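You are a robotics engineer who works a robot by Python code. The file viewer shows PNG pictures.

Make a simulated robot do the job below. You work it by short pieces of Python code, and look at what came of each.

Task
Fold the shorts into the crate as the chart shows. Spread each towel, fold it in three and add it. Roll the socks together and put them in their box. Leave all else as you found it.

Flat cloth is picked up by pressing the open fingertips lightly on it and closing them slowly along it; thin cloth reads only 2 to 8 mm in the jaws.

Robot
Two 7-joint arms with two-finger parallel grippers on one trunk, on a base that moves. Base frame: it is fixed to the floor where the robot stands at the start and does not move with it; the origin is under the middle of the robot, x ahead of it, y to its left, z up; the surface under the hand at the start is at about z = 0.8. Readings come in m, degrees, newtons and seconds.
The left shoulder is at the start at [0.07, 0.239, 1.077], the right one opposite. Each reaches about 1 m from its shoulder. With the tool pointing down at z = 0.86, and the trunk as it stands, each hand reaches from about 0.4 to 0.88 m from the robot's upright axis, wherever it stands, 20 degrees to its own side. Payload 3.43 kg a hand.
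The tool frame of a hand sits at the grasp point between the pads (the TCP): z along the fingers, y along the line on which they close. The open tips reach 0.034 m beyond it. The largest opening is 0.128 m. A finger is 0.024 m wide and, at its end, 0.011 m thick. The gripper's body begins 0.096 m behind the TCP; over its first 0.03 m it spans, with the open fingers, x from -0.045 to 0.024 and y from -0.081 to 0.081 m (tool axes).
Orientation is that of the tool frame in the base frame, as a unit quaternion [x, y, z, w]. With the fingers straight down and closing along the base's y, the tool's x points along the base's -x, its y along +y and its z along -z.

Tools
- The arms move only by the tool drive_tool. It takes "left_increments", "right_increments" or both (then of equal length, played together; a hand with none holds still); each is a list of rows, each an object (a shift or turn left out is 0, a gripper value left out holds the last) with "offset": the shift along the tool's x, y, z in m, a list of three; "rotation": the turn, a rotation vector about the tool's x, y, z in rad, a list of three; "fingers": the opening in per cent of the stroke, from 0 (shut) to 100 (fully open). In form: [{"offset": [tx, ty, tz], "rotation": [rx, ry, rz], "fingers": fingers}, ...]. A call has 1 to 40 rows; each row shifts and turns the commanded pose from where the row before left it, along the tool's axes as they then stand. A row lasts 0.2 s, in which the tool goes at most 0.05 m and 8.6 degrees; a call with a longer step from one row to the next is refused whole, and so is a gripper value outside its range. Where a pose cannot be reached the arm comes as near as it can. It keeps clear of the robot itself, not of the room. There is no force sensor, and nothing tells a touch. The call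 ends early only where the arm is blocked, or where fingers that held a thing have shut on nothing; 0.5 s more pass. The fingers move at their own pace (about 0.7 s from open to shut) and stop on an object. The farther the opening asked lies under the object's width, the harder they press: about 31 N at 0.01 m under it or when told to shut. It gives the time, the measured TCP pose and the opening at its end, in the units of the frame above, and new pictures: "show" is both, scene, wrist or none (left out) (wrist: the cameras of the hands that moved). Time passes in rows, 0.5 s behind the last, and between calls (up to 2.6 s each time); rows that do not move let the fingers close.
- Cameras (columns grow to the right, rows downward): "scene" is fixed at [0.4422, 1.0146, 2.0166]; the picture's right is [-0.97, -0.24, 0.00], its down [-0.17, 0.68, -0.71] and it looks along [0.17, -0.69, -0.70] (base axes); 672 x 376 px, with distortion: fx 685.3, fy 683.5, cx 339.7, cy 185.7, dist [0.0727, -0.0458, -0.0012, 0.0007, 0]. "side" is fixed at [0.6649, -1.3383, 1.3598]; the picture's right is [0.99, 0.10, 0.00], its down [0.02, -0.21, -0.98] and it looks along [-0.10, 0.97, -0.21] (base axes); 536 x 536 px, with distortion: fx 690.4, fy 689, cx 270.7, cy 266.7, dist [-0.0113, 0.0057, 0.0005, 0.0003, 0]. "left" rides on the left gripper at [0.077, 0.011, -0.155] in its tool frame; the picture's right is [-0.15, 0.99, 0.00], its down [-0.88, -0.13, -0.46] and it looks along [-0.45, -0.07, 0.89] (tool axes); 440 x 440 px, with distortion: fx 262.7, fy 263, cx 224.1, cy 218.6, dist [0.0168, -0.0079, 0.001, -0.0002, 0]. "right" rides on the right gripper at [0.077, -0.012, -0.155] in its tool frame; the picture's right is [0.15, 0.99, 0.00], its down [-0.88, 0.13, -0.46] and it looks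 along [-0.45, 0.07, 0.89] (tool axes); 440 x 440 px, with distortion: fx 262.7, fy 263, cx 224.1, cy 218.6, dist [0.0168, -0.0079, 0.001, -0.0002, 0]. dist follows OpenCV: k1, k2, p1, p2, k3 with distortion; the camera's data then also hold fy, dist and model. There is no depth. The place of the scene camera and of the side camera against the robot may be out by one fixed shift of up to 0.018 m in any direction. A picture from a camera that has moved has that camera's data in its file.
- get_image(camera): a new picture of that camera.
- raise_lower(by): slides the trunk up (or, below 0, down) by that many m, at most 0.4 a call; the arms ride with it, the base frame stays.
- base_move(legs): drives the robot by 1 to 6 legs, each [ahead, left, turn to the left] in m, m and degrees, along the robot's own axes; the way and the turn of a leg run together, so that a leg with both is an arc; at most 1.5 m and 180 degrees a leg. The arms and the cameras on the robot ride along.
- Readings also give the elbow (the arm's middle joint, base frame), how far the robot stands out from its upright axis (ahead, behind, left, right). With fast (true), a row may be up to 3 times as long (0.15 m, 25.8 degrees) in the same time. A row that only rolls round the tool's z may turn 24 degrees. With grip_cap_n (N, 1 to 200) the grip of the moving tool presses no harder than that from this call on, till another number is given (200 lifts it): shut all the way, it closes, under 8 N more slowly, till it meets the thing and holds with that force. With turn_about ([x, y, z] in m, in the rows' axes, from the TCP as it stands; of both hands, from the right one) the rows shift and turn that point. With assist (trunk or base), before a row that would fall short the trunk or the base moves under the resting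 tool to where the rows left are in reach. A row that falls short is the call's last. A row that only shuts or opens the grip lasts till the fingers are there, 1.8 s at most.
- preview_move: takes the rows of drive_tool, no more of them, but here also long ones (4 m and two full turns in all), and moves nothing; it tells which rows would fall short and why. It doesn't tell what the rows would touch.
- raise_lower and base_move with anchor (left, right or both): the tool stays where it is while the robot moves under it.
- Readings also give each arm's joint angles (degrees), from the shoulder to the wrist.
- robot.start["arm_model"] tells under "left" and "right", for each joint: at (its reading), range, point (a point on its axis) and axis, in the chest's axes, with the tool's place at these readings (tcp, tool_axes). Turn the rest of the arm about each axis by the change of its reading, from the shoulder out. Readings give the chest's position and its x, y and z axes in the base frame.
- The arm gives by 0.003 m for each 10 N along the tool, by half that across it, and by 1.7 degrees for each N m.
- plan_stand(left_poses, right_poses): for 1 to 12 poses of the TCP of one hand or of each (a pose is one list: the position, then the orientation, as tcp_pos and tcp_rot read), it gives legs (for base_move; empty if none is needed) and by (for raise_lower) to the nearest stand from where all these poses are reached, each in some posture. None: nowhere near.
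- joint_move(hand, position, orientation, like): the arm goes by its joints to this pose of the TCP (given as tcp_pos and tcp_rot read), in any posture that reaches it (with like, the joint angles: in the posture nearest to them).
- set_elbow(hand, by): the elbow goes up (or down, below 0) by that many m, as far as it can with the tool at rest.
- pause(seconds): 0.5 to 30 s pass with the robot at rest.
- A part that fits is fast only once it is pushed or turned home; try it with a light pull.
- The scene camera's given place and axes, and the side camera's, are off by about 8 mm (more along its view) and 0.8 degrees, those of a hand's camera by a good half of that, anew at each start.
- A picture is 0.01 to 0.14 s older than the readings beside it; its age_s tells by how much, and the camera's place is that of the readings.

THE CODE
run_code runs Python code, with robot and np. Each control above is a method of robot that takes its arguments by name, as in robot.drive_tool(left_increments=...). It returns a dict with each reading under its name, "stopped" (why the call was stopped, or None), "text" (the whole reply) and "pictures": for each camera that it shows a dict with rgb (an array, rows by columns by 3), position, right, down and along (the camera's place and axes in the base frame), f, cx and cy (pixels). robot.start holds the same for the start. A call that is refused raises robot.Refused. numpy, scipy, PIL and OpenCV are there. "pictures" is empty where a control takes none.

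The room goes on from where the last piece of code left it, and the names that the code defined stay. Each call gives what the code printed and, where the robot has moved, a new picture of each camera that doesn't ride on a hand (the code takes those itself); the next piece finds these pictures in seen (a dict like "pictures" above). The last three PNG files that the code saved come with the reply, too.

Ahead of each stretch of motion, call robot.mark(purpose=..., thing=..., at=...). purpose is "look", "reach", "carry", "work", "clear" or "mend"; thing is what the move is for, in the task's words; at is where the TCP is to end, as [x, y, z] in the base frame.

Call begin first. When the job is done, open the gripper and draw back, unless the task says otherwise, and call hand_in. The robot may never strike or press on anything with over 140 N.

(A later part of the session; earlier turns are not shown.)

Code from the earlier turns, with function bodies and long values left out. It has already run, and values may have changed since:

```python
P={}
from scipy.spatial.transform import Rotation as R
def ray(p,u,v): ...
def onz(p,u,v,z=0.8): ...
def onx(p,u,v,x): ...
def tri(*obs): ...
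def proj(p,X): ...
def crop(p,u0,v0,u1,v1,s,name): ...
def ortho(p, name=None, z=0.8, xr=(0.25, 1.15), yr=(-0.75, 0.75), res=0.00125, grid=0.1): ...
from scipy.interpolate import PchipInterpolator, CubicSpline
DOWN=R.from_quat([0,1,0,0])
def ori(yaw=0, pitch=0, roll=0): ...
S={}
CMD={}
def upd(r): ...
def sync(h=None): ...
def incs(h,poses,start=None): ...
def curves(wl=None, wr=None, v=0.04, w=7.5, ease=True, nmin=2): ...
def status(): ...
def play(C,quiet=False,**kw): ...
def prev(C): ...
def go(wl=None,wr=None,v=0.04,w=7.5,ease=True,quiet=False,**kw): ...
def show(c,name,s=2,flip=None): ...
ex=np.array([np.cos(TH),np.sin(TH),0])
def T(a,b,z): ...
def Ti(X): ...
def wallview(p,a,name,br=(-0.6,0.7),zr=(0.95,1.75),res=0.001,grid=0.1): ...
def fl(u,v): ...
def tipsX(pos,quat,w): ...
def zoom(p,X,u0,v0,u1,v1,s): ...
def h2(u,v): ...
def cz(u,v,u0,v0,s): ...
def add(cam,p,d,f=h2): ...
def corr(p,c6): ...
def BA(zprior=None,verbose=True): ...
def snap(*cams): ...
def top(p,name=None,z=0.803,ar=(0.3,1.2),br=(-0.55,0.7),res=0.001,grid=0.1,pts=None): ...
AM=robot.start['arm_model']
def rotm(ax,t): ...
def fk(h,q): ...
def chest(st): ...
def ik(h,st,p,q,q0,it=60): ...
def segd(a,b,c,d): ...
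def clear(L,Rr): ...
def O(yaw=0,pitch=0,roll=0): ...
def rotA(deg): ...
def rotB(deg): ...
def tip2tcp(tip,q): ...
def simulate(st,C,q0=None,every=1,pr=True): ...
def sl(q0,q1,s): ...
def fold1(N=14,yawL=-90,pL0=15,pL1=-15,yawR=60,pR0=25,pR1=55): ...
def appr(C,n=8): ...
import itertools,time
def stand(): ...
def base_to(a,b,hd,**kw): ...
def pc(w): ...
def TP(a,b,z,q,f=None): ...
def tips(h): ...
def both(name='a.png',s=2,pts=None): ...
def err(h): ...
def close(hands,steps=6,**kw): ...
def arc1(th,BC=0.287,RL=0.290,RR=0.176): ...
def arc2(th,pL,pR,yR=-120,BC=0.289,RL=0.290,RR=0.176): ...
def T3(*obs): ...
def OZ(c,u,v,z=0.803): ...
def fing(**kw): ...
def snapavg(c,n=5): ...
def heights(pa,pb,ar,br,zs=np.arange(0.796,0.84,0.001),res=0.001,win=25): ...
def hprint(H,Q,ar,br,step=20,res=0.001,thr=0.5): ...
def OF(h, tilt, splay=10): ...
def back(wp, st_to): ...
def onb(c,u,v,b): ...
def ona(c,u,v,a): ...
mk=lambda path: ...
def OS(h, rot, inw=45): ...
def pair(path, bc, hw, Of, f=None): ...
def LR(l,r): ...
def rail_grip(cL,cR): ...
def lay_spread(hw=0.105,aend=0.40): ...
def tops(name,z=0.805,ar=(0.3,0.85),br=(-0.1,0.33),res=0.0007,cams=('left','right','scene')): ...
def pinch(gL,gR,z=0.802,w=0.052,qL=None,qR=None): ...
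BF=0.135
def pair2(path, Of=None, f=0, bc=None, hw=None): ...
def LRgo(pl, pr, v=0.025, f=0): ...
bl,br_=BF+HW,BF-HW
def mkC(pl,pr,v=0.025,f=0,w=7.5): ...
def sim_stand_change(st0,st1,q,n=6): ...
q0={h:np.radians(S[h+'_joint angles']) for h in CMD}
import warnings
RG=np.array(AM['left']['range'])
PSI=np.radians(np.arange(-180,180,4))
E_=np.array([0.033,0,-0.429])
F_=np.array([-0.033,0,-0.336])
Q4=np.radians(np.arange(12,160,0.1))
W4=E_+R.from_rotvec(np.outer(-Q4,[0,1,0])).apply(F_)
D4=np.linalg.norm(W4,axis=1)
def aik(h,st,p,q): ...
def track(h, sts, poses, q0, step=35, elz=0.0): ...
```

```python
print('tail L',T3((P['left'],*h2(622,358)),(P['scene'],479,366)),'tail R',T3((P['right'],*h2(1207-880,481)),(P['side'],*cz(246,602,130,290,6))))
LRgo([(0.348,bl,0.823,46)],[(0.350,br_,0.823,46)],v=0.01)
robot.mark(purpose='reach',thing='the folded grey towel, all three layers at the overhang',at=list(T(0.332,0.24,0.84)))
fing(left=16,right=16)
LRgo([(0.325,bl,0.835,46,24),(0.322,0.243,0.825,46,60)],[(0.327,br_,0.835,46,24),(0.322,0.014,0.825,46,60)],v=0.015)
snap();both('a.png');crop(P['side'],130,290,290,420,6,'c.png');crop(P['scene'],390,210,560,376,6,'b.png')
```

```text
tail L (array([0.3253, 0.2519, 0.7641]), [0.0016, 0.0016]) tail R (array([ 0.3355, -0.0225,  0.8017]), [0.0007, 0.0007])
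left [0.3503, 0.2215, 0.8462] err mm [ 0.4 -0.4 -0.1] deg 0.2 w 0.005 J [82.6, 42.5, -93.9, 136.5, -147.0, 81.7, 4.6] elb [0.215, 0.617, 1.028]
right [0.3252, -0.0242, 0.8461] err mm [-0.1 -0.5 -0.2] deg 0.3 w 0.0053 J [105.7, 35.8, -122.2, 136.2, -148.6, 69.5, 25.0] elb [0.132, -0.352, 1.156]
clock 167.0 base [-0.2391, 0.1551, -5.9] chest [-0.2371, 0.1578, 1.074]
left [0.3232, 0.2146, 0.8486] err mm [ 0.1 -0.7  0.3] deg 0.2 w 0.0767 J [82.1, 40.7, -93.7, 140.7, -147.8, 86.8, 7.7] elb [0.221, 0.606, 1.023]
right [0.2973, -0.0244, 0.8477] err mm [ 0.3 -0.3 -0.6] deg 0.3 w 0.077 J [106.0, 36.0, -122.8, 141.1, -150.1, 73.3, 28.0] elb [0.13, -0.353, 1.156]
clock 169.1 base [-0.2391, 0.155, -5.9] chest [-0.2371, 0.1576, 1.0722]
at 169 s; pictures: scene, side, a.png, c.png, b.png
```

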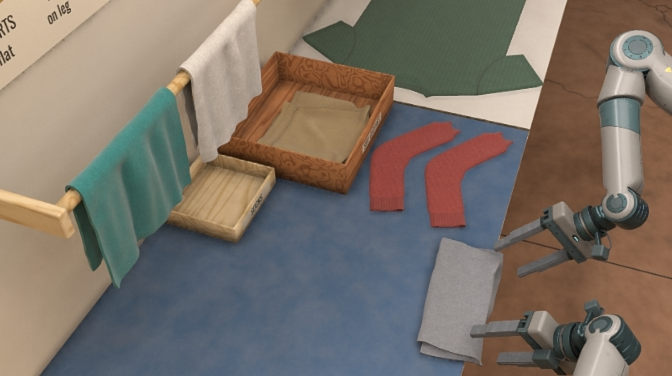

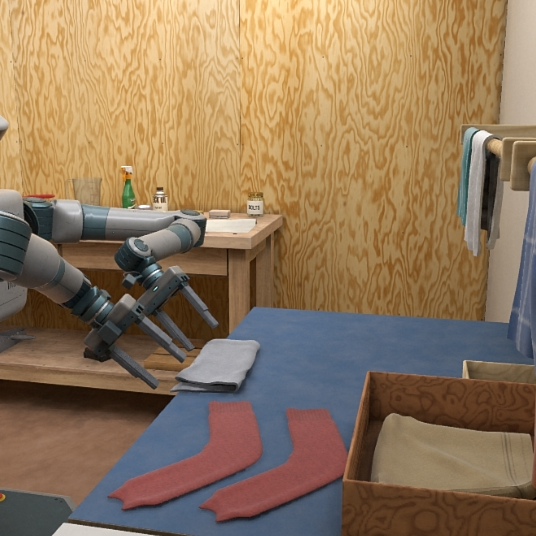

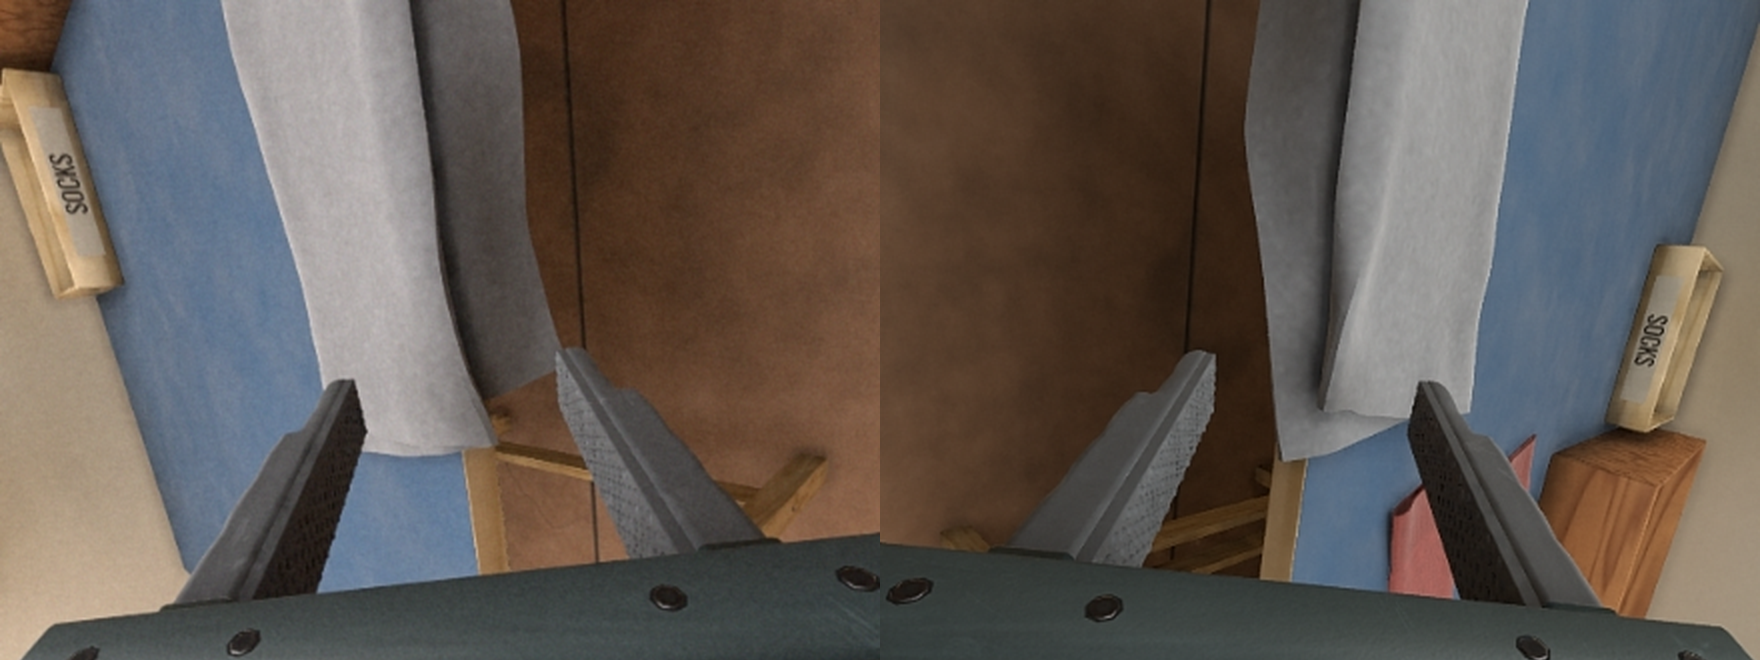

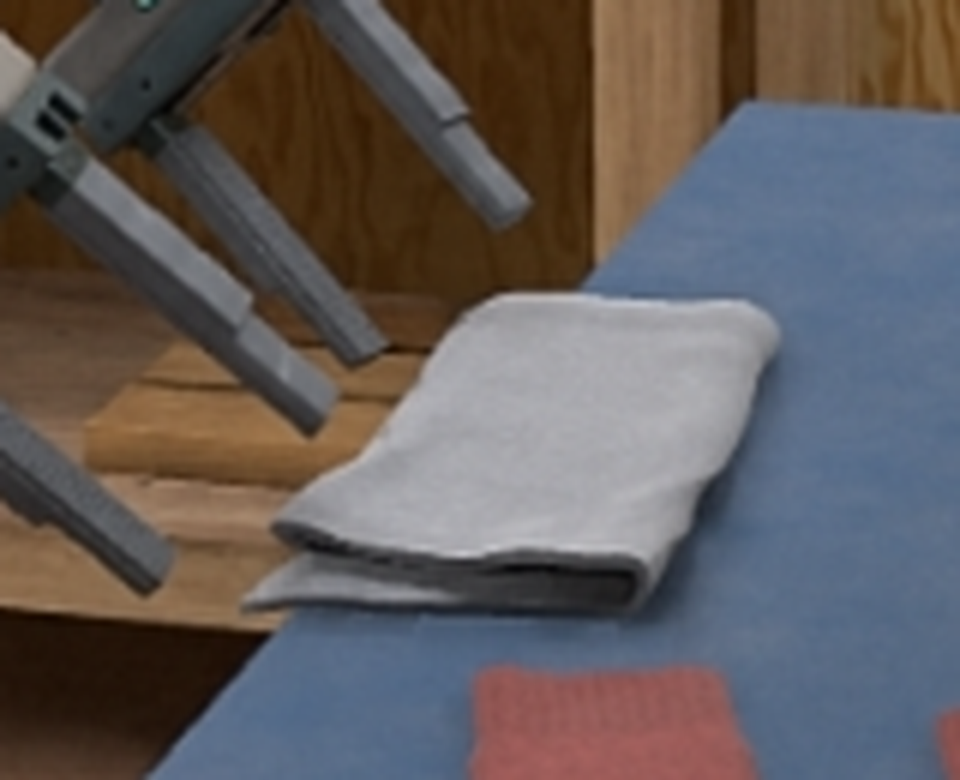

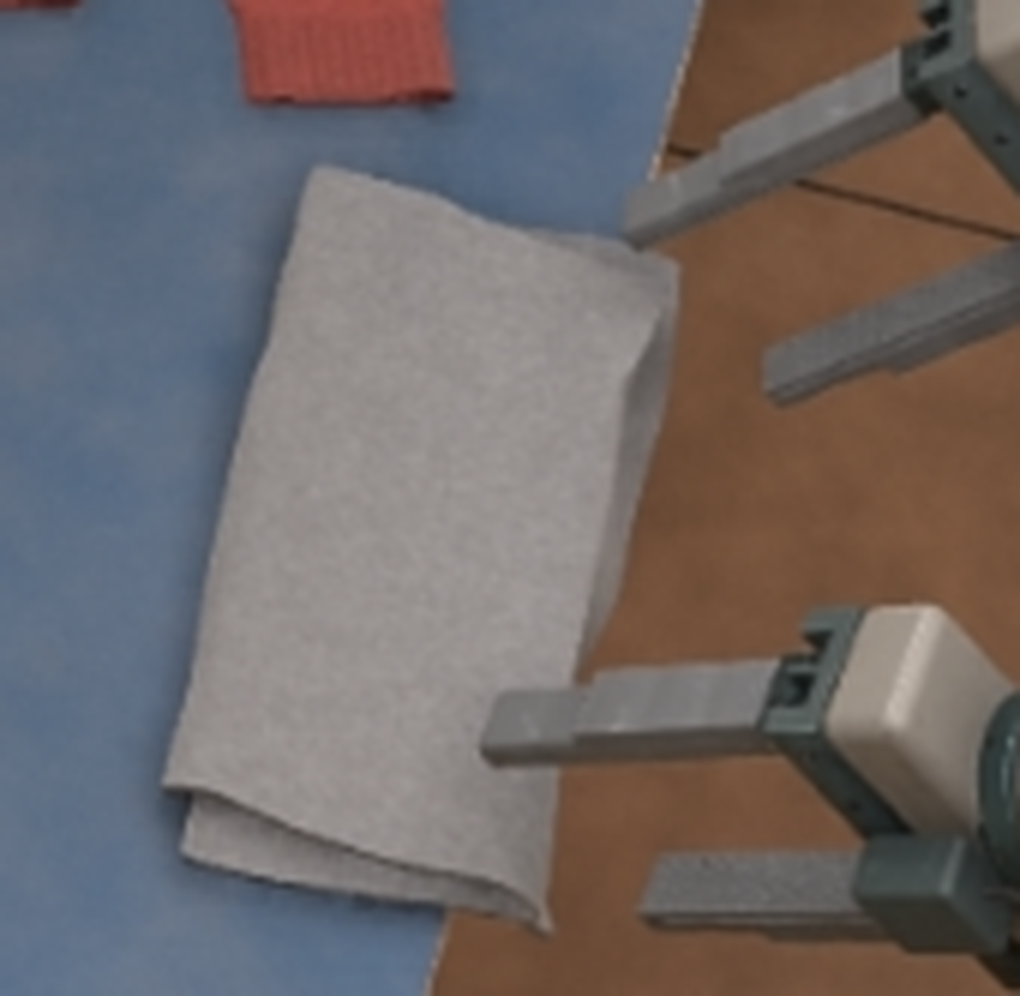

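```python
def scoop_rows(Pl,b,h,t=46):
    n=np.array([np.cos(np.radians(t)),np.sin(np.radians(t))]);out=[]
    for a,z,w in Pl:
        c=np.array([a,z])+n*w/2;out.append(TP(c[0],b,c[1],OF(h,t),pc(w)))
    return out
def scoop(PL,PR,bL,bR,nrow=10):
    s=np.linspace(0,1,nrow+1);ip=lambda Pl:PchipInterpolator(np.linspace(0,1,len(Pl)),np.array(Pl))(s)
    A={'left':scoop_rows(ip(PL),bL,'left'),'right':scoop_rows(ip(PR),bR,'right')}
    C={h:[(A[h][i][0],A[h][i][1],A[h][i-1][2]) for i in range(1,nrow+1)]+[(A[h][-1][0],A[h][-1][1],f) for f in (A[h][-1][2],0,0)] for h in A}
    return A,C
PL=[(0.338,0.742,0.118),(0.334,0.762,0.092),(0.336,0.783,0.064),(0.345,0.80,0.04),(0.352,0.810,0.018)]
PR=[(0.349,0.764,0.09),(0.347,0.777,0.074),(0.347,0.79,0.057),(0.35,0.802,0.038),(0.353,0.810,0.018)]
A,Cs=scoop(PL,PR,0.236,0.014)
pre=lambda x:(x[0]-x[1].apply([0,0,0.04]),x[1],x[2])
C=curves([pre(A['left'][0]),A['left'][0]],[pre(A['right'][0]),A['right'][0]],v=0.018);r=prev(C)
play(C);snap();both('a.png');crop(P['side'],130,290,290,420,6,'c.png');crop(P['scene'],390,210,560,376,6,'b.png')
```

```text
5 rows: every row is in reach
left [0.3791, 0.202, 0.8078] err mm [ 0.2 -0.2  0.1] deg 0.2 w 0.1184 J [79.2, 39.4, -95.7, 129.3, -151.4, 77.6, 3.7] elb [0.223, 0.598, 1.005]
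right [0.3544, -0.0305, 0.8193] err mm [-0.6 -0.1 -0.3] deg 0.3 w 0.091 J [103.0, 35.5, -123.7, 130.4, -151.6, 65.1, 23.8] elb [0.136, -0.351, 1.138]
clock 170.9 base [-0.2391, 0.1551, -5.9] chest [-0.237, 0.1577, 1.0734]
at 171 s; pictures: scene, side, a.png, c.png, b.png
```

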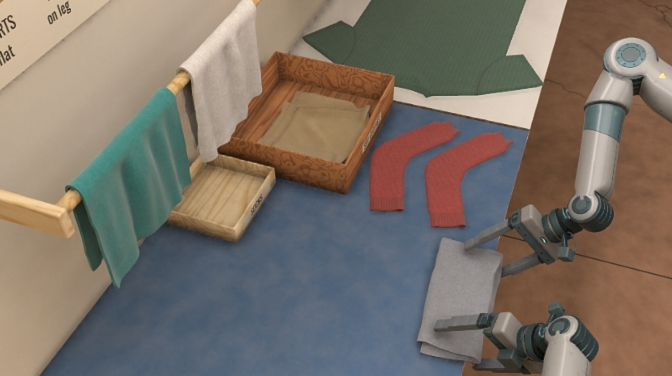

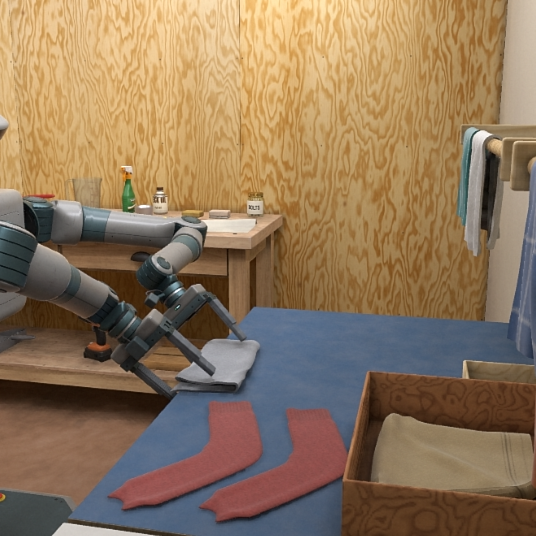

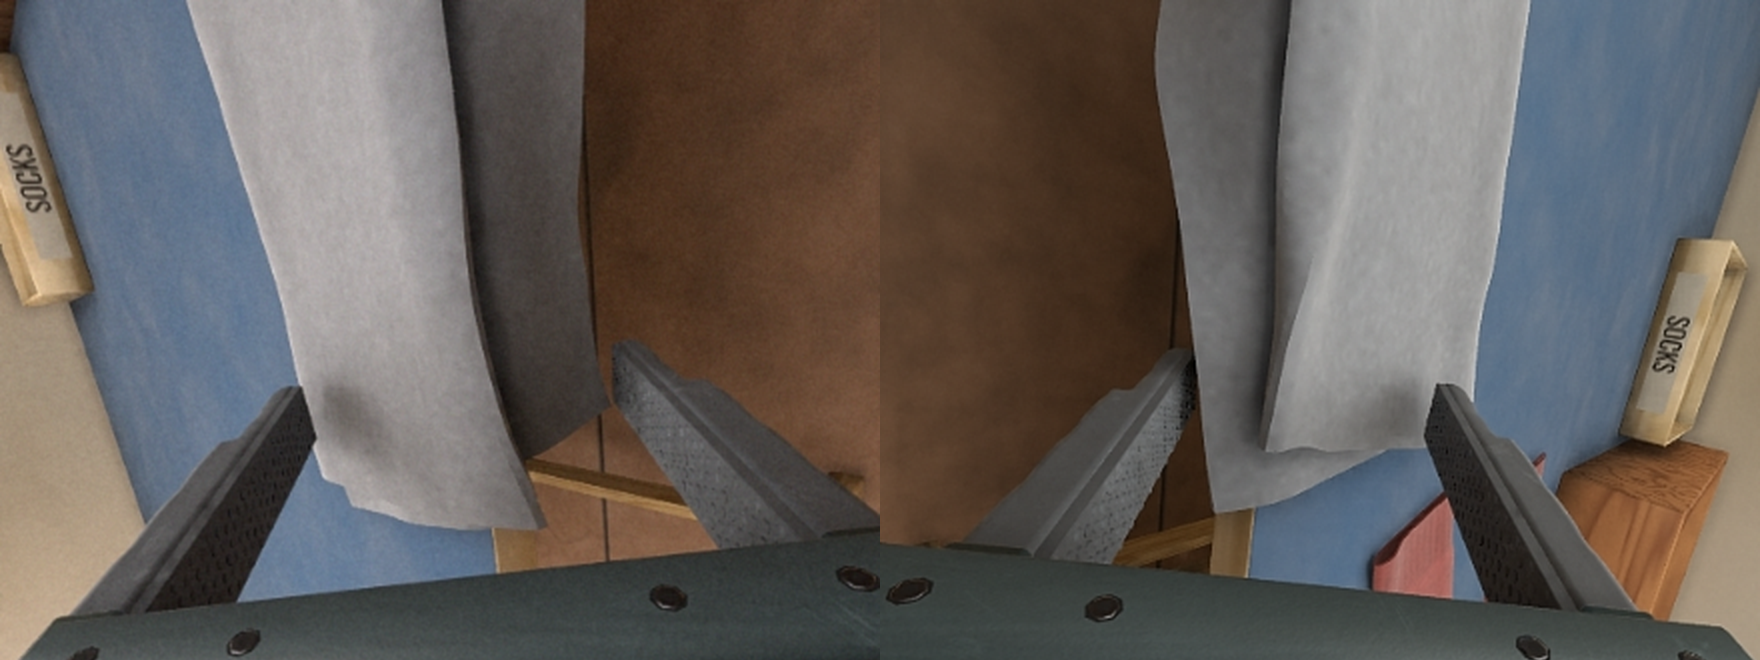

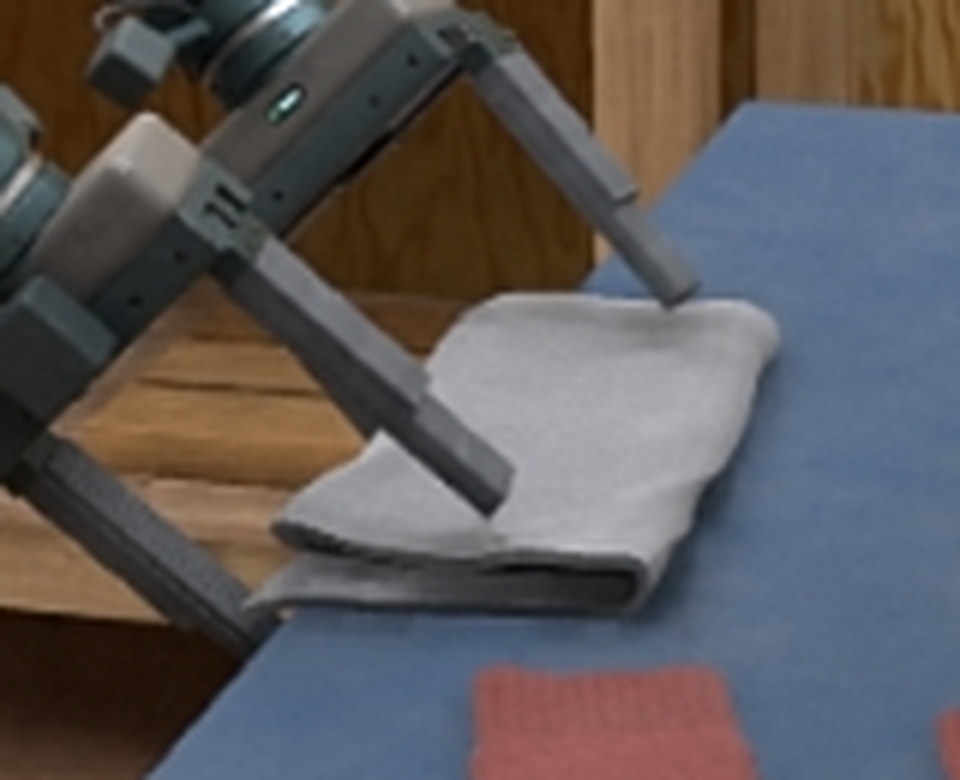

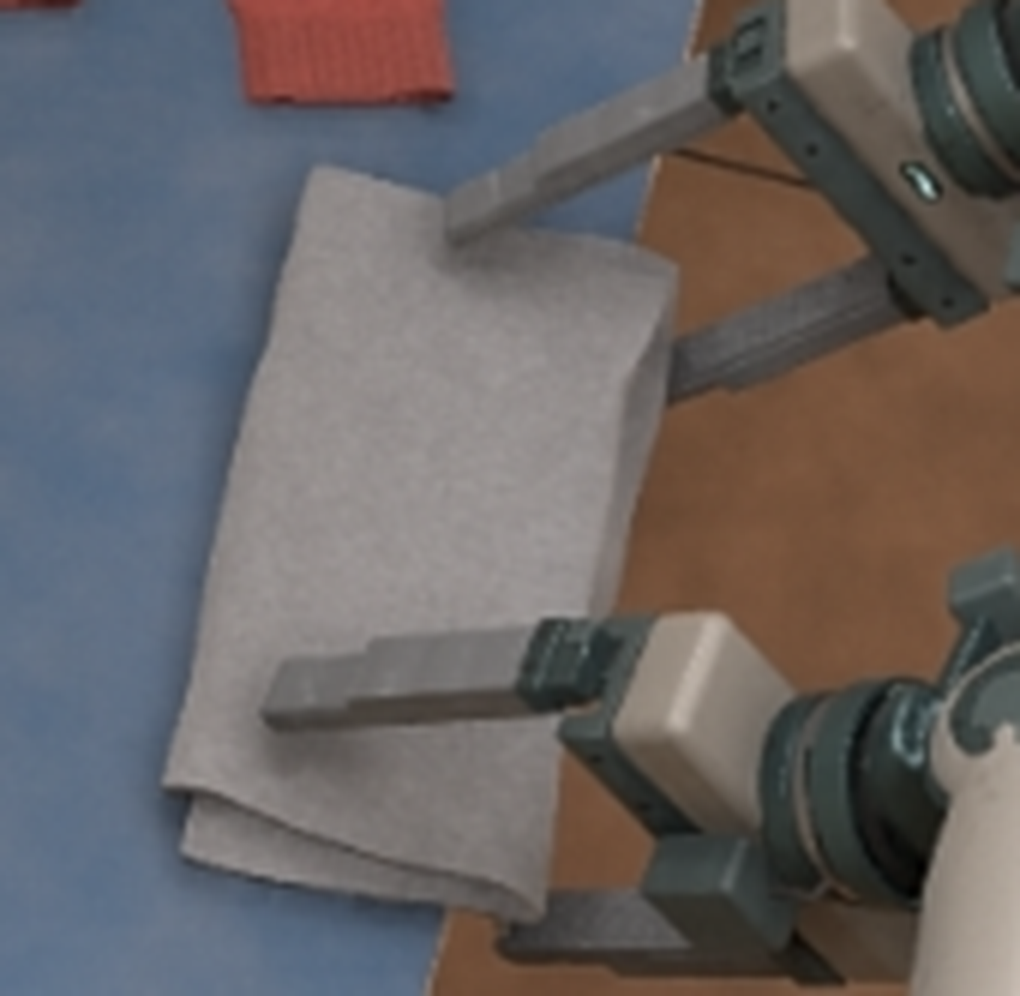

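```python
r=prev(Cs);play(Cs);snap();both('a.png');crop(P['side'],130,290,290,420,6,'c.png');crop(P['scene'],390,210,560,376,6,'b.png')
```

```text
13 rows: every row is in reach
left [0.3589, 0.204, 0.8399] err mm [ 0.6 -0.4  0.2] deg 0.1 w 0.0081 J [81.6, 39.7, -93.6, 134.0, -147.6, 82.0, 4.5] elb [0.224, 0.599, 1.021]
right [0.3338, -0.0287, 0.8398] err mm [-0.3 -0.6  0.1] deg 0.4 w 0.0084 J [104.8, 36.5, -122.4, 134.7, -149.9, 68.2, 24.2] elb [0.13, -0.356, 1.149]
clock 179.0 base [-0.2391, 0.1551, -5.9] chest [-0.2371, 0.1577, 1.0734]
at 179 s; pictures: scene, side, a.png, c.png, b.png
```

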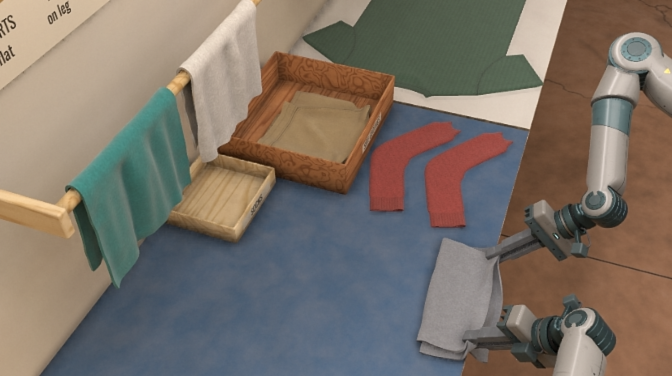

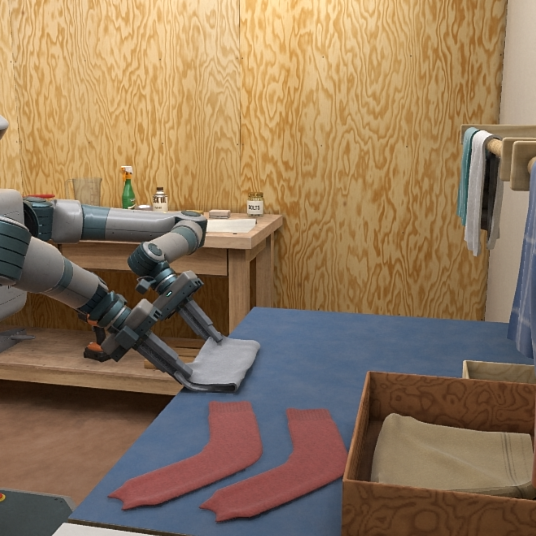

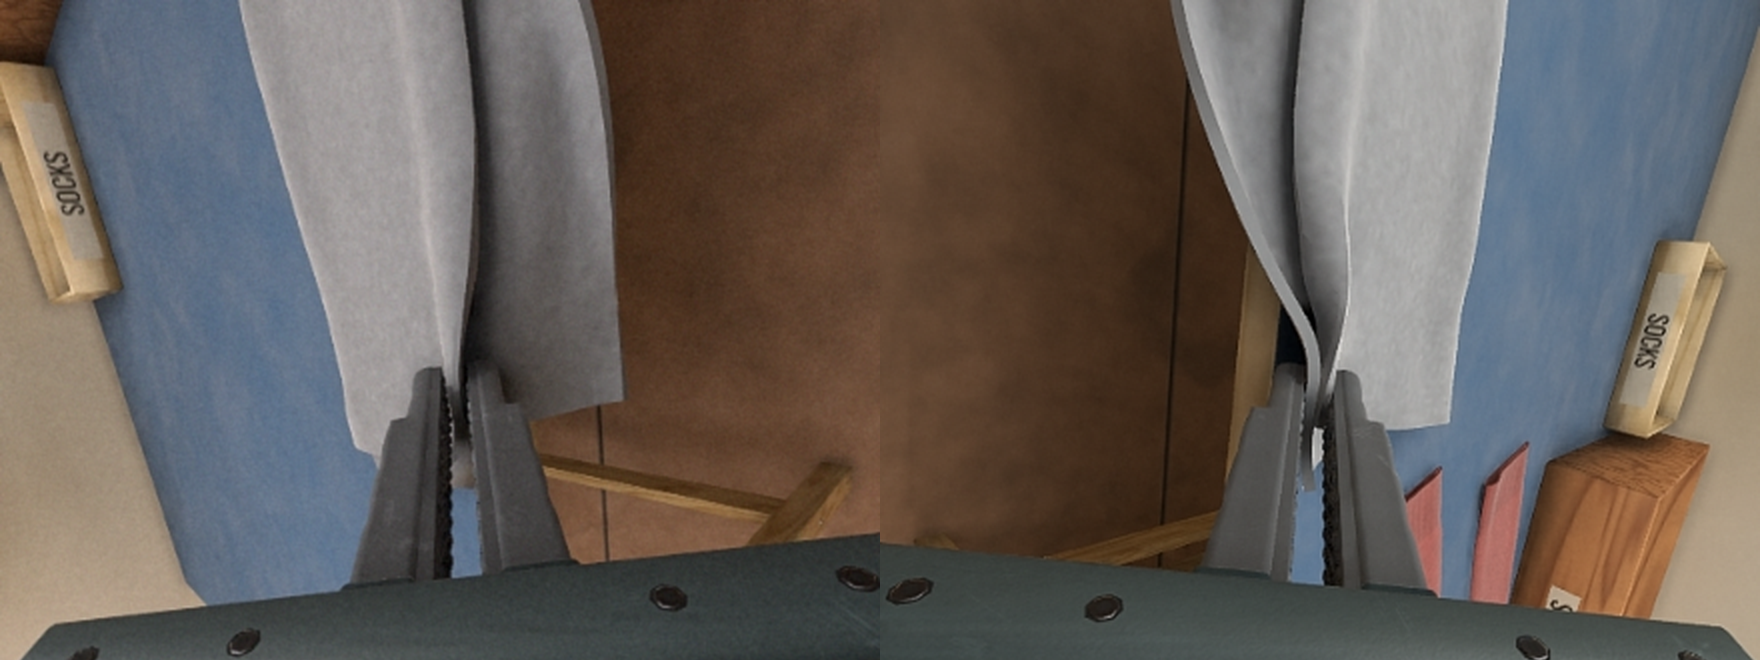

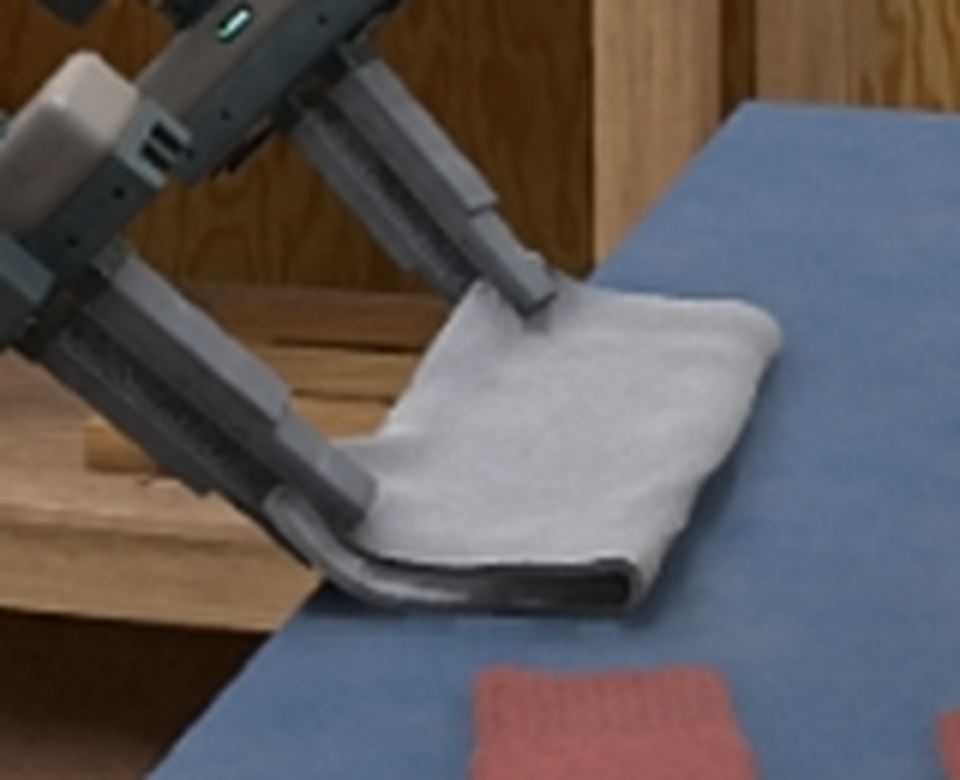

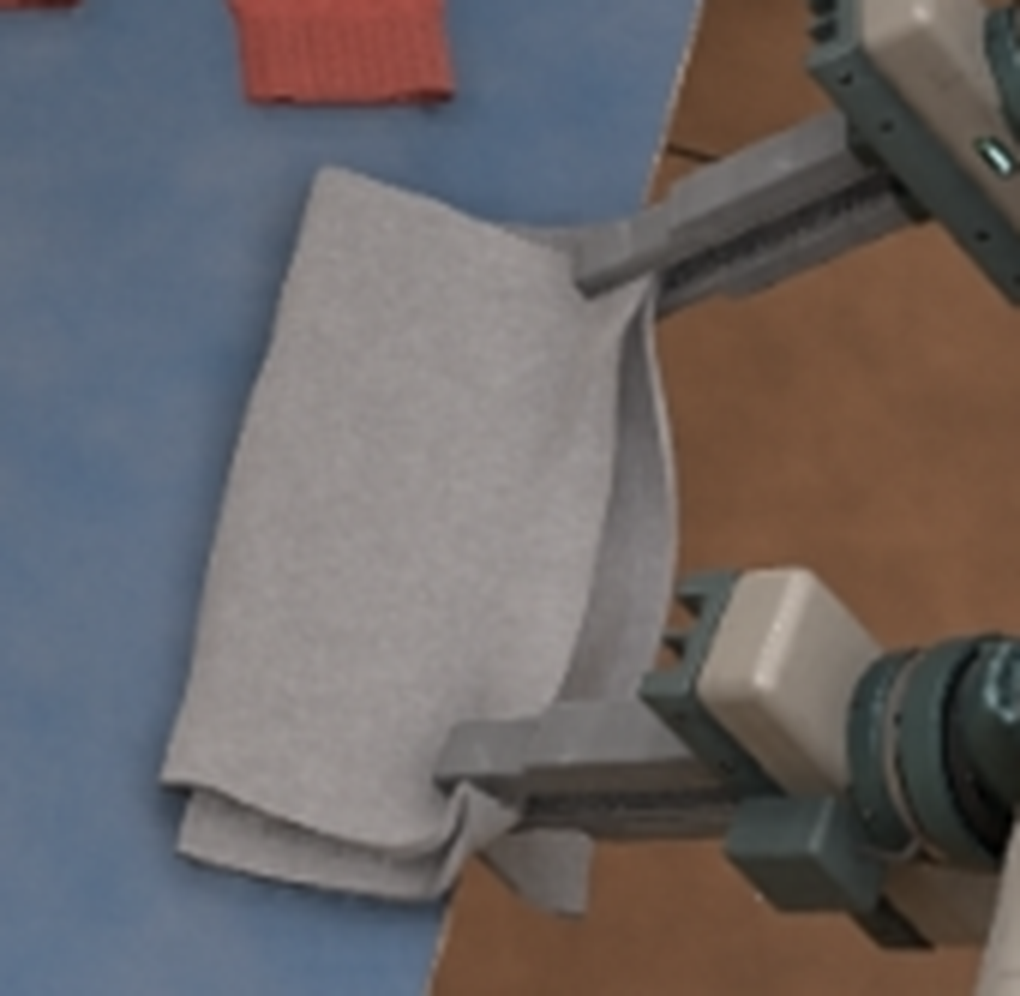

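```python
print('corner',T3((P['left'],*h2(624,400)),(P['scene'],*cz(586,912,390,210,6))))
for uv in [(621,350),(618,300),(612,200),(600,60)]:
    o,d=ray(P['left'],*h2(*uv));print(uv,[Ti(o+d*t).round(3).tolist() for t in (0.19,0.21,0.23)])
for uv in [(590,840),(665,660),(678,500)]:
    o,d=ray(P['scene'],*cz(*uv,390,210,6));print(uv,[Ti(o+d*(z-o[2])/d[2]).round(3).tolist() for z in (0.80,0.78,0.76)])
crop(P['left'],200,100,360,260,6,'a.png')
```

```text
corner (array([0.3112, 0.2459, 0.7783]), [0.0006, 0.0006])
(621, 350) [[0.306, 0.225, 0.789], [0.316, 0.228, 0.772], [0.326, 0.232, 0.755]]
(618, 300) [[0.307, 0.209, 0.787], [0.317, 0.21, 0.77], [0.327, 0.212, 0.753]]
(612, 200) [[0.307, 0.178, 0.787], [0.318, 0.176, 0.77], [0.328, 0.174, 0.753]]
(600, 60) [[0.305, 0.141, 0.794], [0.315, 0.136, 0.778], [0.325, 0.13, 0.761]]
(590, 840) [[0.315, 0.233, 0.8], [0.315, 0.22, 0.78], [0.315, 0.206, 0.76]]
(665, 660) [[0.305, 0.153, 0.8], [0.304, 0.138, 0.78], [0.304, 0.124, 0.76]]
(678, 500) [[0.313, 0.083, 0.8], [0.313, 0.067, 0.78], [0.313, 0.052, 0.76]]
at 179 s; pictures: a.png
```

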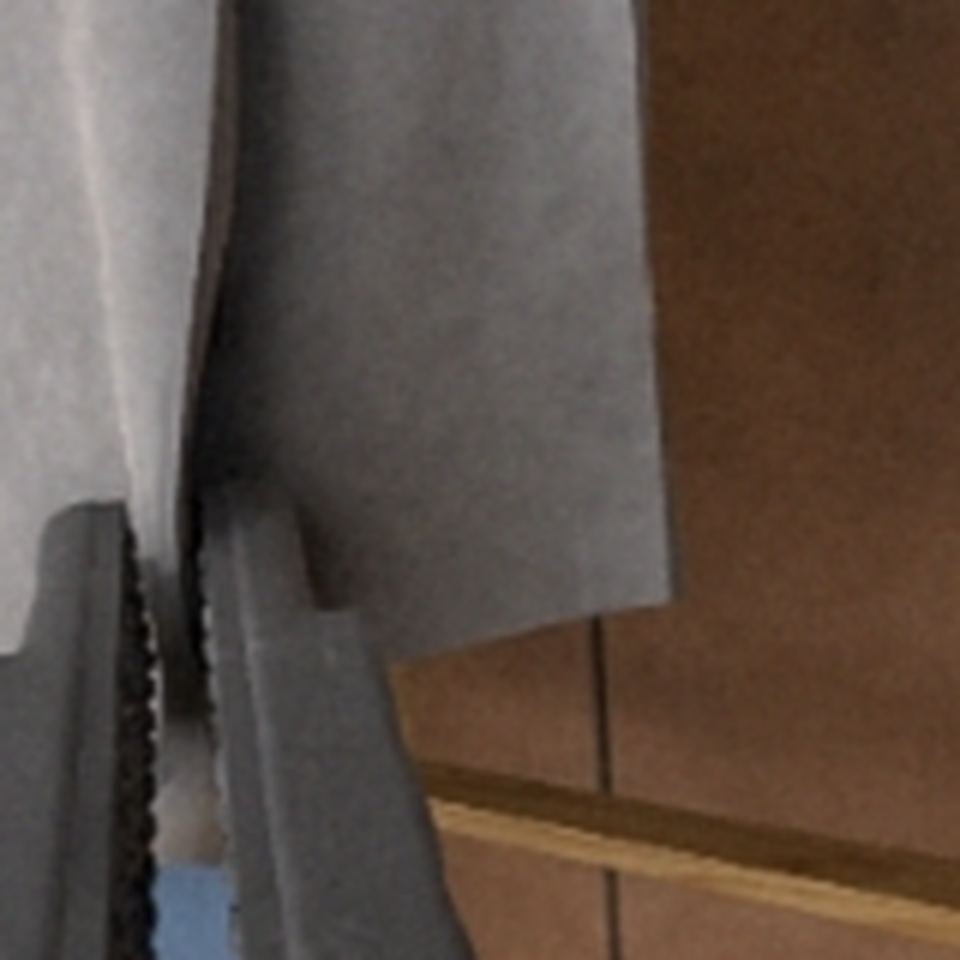

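```python
robot.mark(purpose='mend',thing='the grey towel, bottom layer missed at the left',at=list(T(0.335,0.232,0.84)))
t=53
PL=[(0.350,0.740,0.112),(0.350,0.760,0.086),(0.350,0.780,0.060),(0.350,0.797,0.038),(0.352,0.809,0.018)]
s=np.linspace(0,1,11);A=scoop_rows(PchipInterpolator(np.linspace(0,1,5),np.array(PL))(s),0.228,'left',t)
go([TP(0.346,0.236,0.817,OF('left',47),0)],None,v=0.01,quiet=True)
fing(left=16)
pre=lambda x,d:(x[0]-x[1].apply([0,0,d]),x[1],x[2])
C=curves([TP(0.322,0.235,0.83,OF('left',48),30),(pre(A[0],0.065)[0],A[0][1],A[0][2]),A[0]],None,v=0.015);r=prev(C)
if 'every row' in r['text']:
    play(C);snap();both('a.png');crop(P['scene'],390,210,560,376,6,'b.png')
```

```text
9 rows: every row is in reach
left [0.3802, 0.1941, 0.8047] err mm [ 0.1  0.1 -0.2] deg 0.3 w 0.1123 J [77.2, 38.2, -98.3, 130.4, -162.2, 79.4, 6.8] elb [0.224, 0.59, 0.99]
right [0.3338, -0.0287, 0.8397] err mm [-0.3 -0.6 -0. ] deg 0.4 w 0.0084 J [104.8, 36.5, -122.4, 134.8, -149.9, 68.2, 24.2] elb [0.13, -0.356, 1.149]
clock 183.2 base [-0.2391, 0.1551, -5.9] chest [-0.237, 0.1576, 1.0732]
at 183 s; pictures: scene, side, a.png, b.png
```

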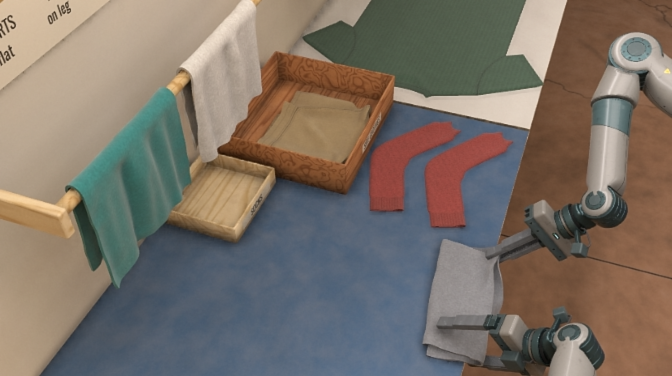

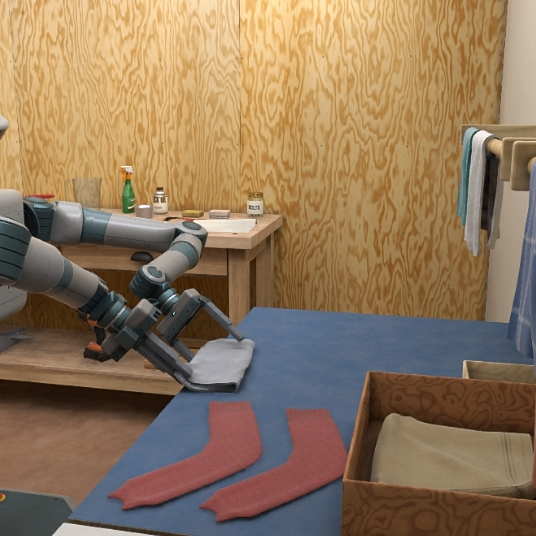

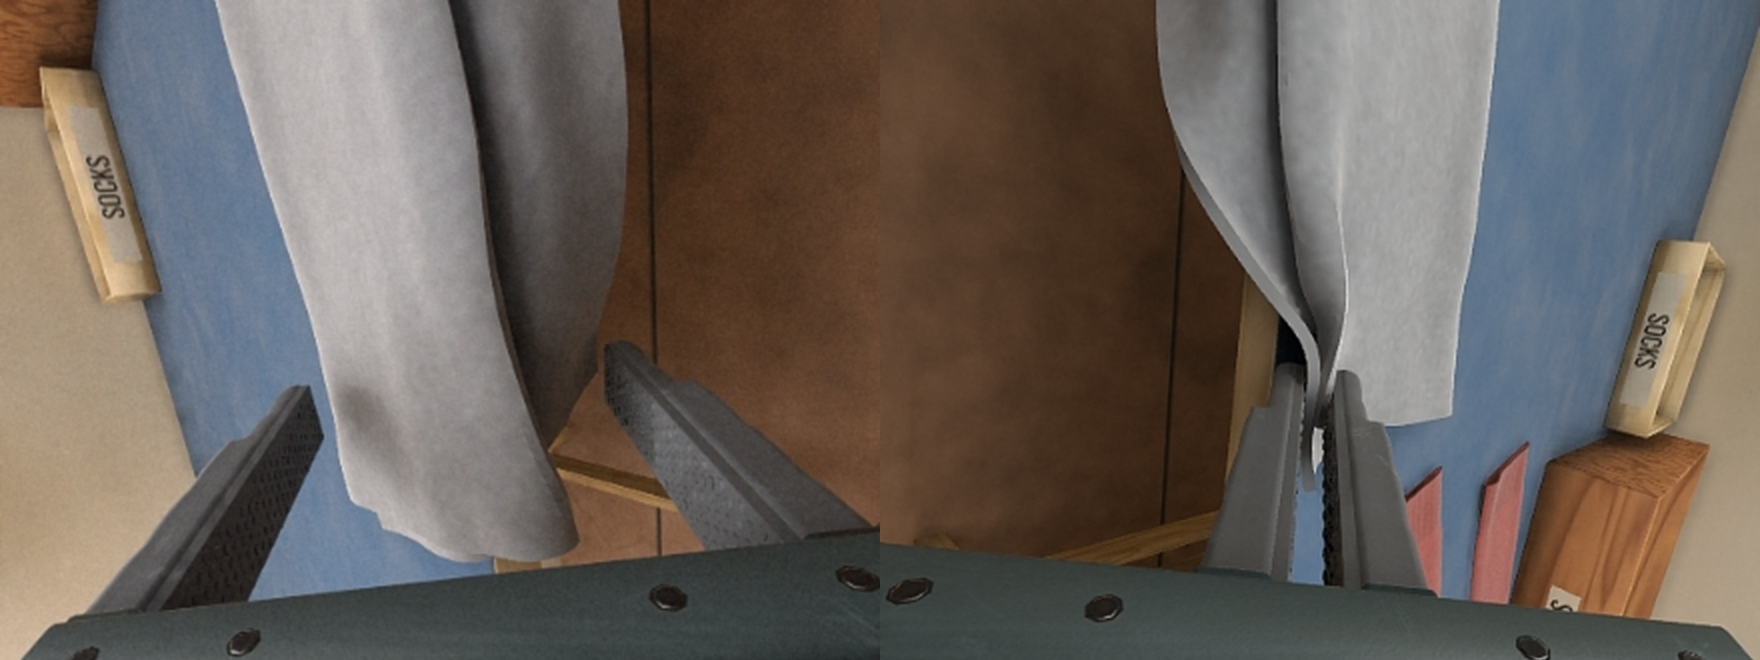

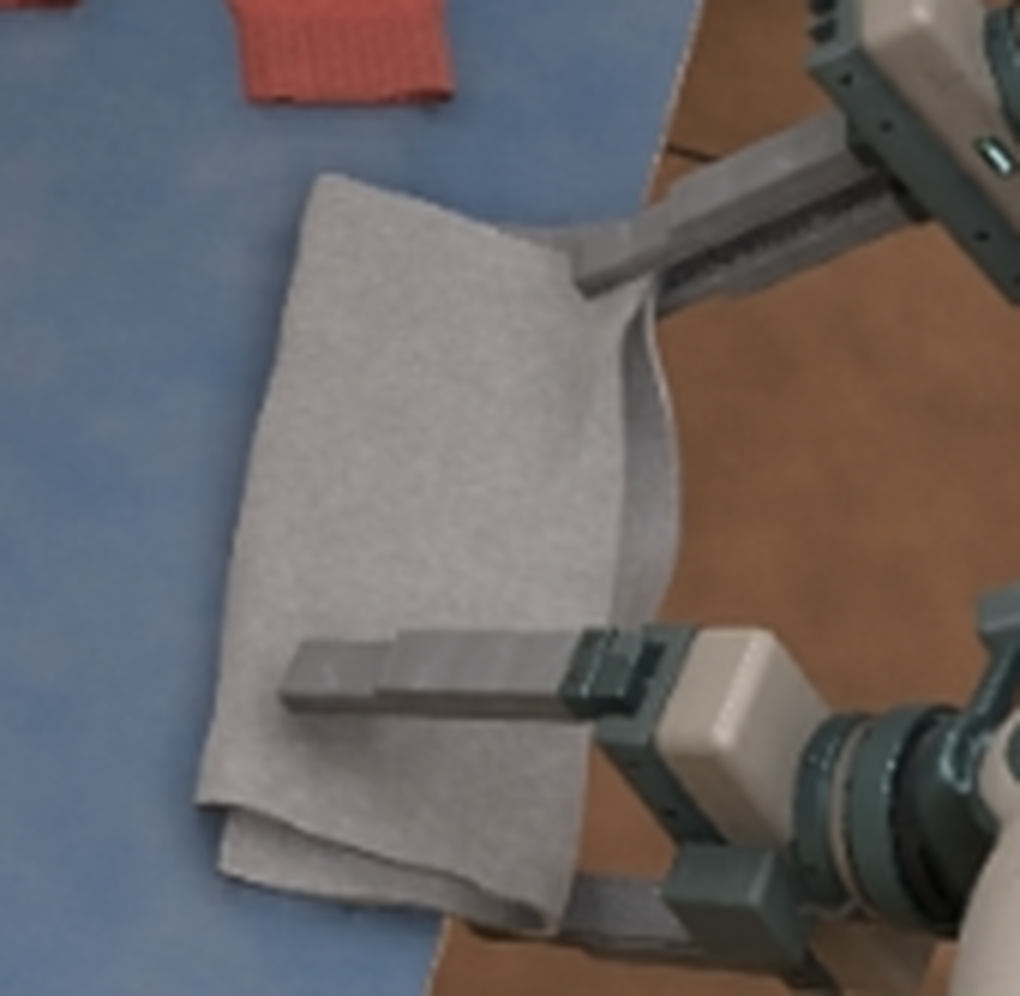

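```python
snapavg('scene',6);snapavg('left',4);snapavg('right',4)
print('L1 corner',T3((P['left'],*h2(576,546)),(P['scene'],*cz(555,928,390,210,6))))
print('L2 corner',T3((P['left'],*h2(351,500)),(P['scene'],*cz(197,801,390,210,6))))
for uv in [(597,370),(605,300),(622,200),(628,120),(620,0)]:
    o,d=ray(P['left'],*h2(*uv));print(uv,[Ti(o+d*t).round(3).tolist() for t in (0.16,0.18,0.20,0.22)])
for uv in [(1160,40),(1180,150),(1240,260)]:
    o,d=ray(P['right'],*h2(uv[0]-880,uv[1]));print(uv,[Ti(o+d*t).round(3).tolist() for t in (0.17,0.19,0.21)])
crop(P['left'],200,60,380,300,4,'a.png');crop(P['scene'],440,310,520,376,12,'b.png')
```

```text
L1 corner (array([0.3192, 0.2668, 0.7956]), [0.0, 0.0])
L2 corner (array([0.4398, 0.2759, 0.8164]), [0.0019, 0.0019])
(597, 370) [[0.321, 0.217, 0.779], [0.334, 0.221, 0.764], [0.346, 0.225, 0.749], [0.359, 0.229, 0.734]]
(605, 300) [[0.32, 0.198, 0.775], [0.333, 0.199, 0.76], [0.345, 0.201, 0.744], [0.358, 0.202, 0.728]]
(622, 200) [[0.316, 0.173, 0.772], [0.328, 0.171, 0.756], [0.34, 0.169, 0.74], [0.352, 0.168, 0.724]]
(628, 120) [[0.312, 0.155, 0.773], [0.324, 0.151, 0.757], [0.336, 0.147, 0.741], [0.347, 0.143, 0.725]]
(620, 0) [[0.309, 0.132, 0.778], [0.32, 0.125, 0.763], [0.332, 0.118, 0.748], [0.343, 0.112, 0.733]]
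(1160, 40) [[0.293, 0.107, 0.811], [0.302, 0.113, 0.795], [0.312, 0.119, 0.779]]
(1180, 150) [[0.301, 0.084, 0.81], [0.312, 0.088, 0.793], [0.322, 0.091, 0.777]]
(1240, 260) [[0.318, 0.058, 0.819], [0.33, 0.058, 0.803], [0.343, 0.059, 0.788]]
at 183 s; pictures: a.png, b.png
```

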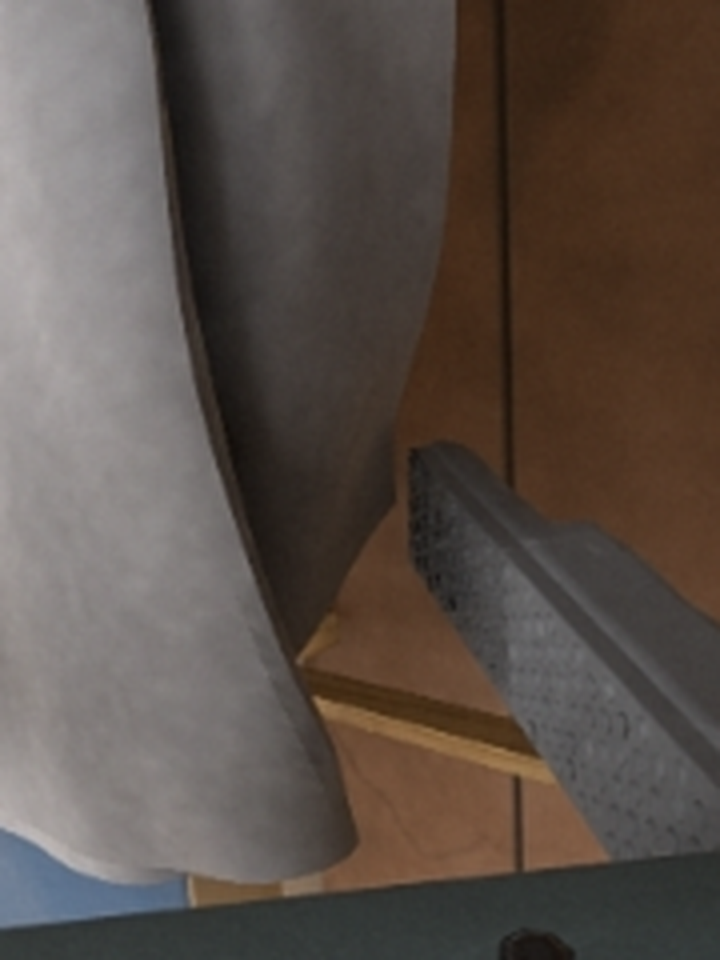

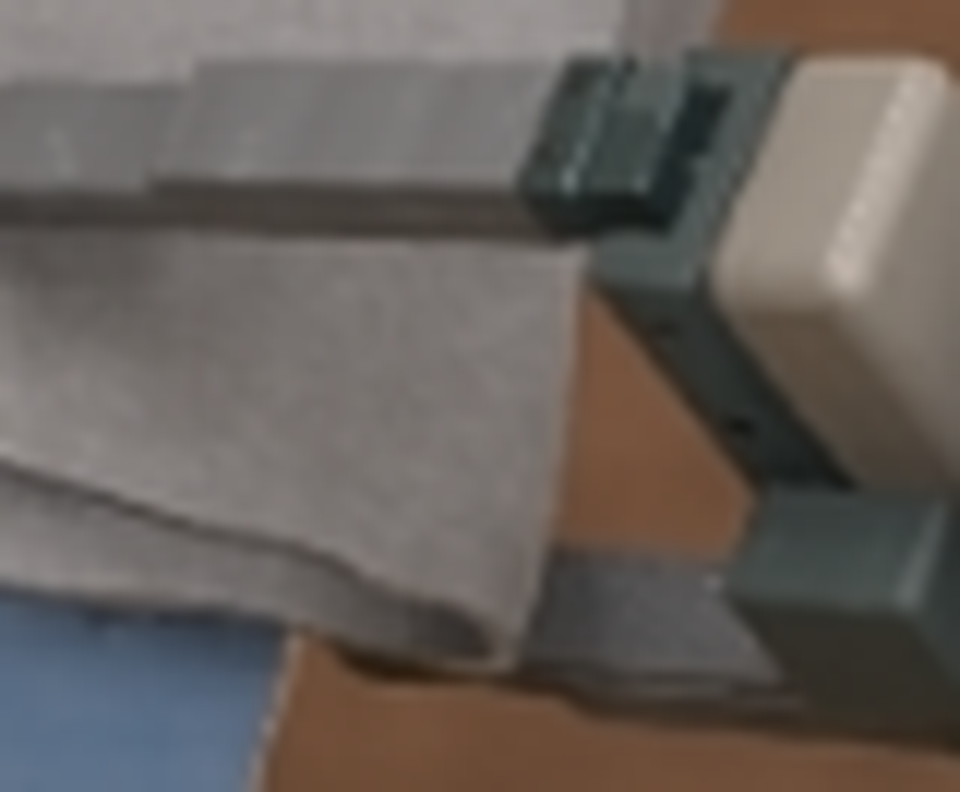

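```python
def byupper(a,z,w,b,h='left',t=53):
    n=np.array([np.cos(np.radians(t)),np.sin(np.radians(t))]);c=np.array([a,z])-n*w/2;return TP(c[0],b,c[1],OF(h,t),pc(w))
C=curves([byupper(0.392,0.826,0.112,0.228),byupper(0.388,0.8075,0.112,0.228),byupper(0.417,0.8075,0.112,0.226),byupper(0.416,0.83,0.112,0.226)],None,v=0.012);r=prev(C)
if 'every row' in r['text']:
    play(C);snap();crop(P['left'],120,0,400,300,3,'a.png');crop(P['scene'],390,210,560,376,6,'b.png')
```

```text
10 rows: left hand would fall short: row 4 (row 4: joint 5 at its end (1 is at the shoulder); short by 0.011 m and 0.0 degrees; another posture of the arm reaches the last pose; with assist the robot looks for a place from which the rows are in reach)
at 183 s; pictures: scene, side
```

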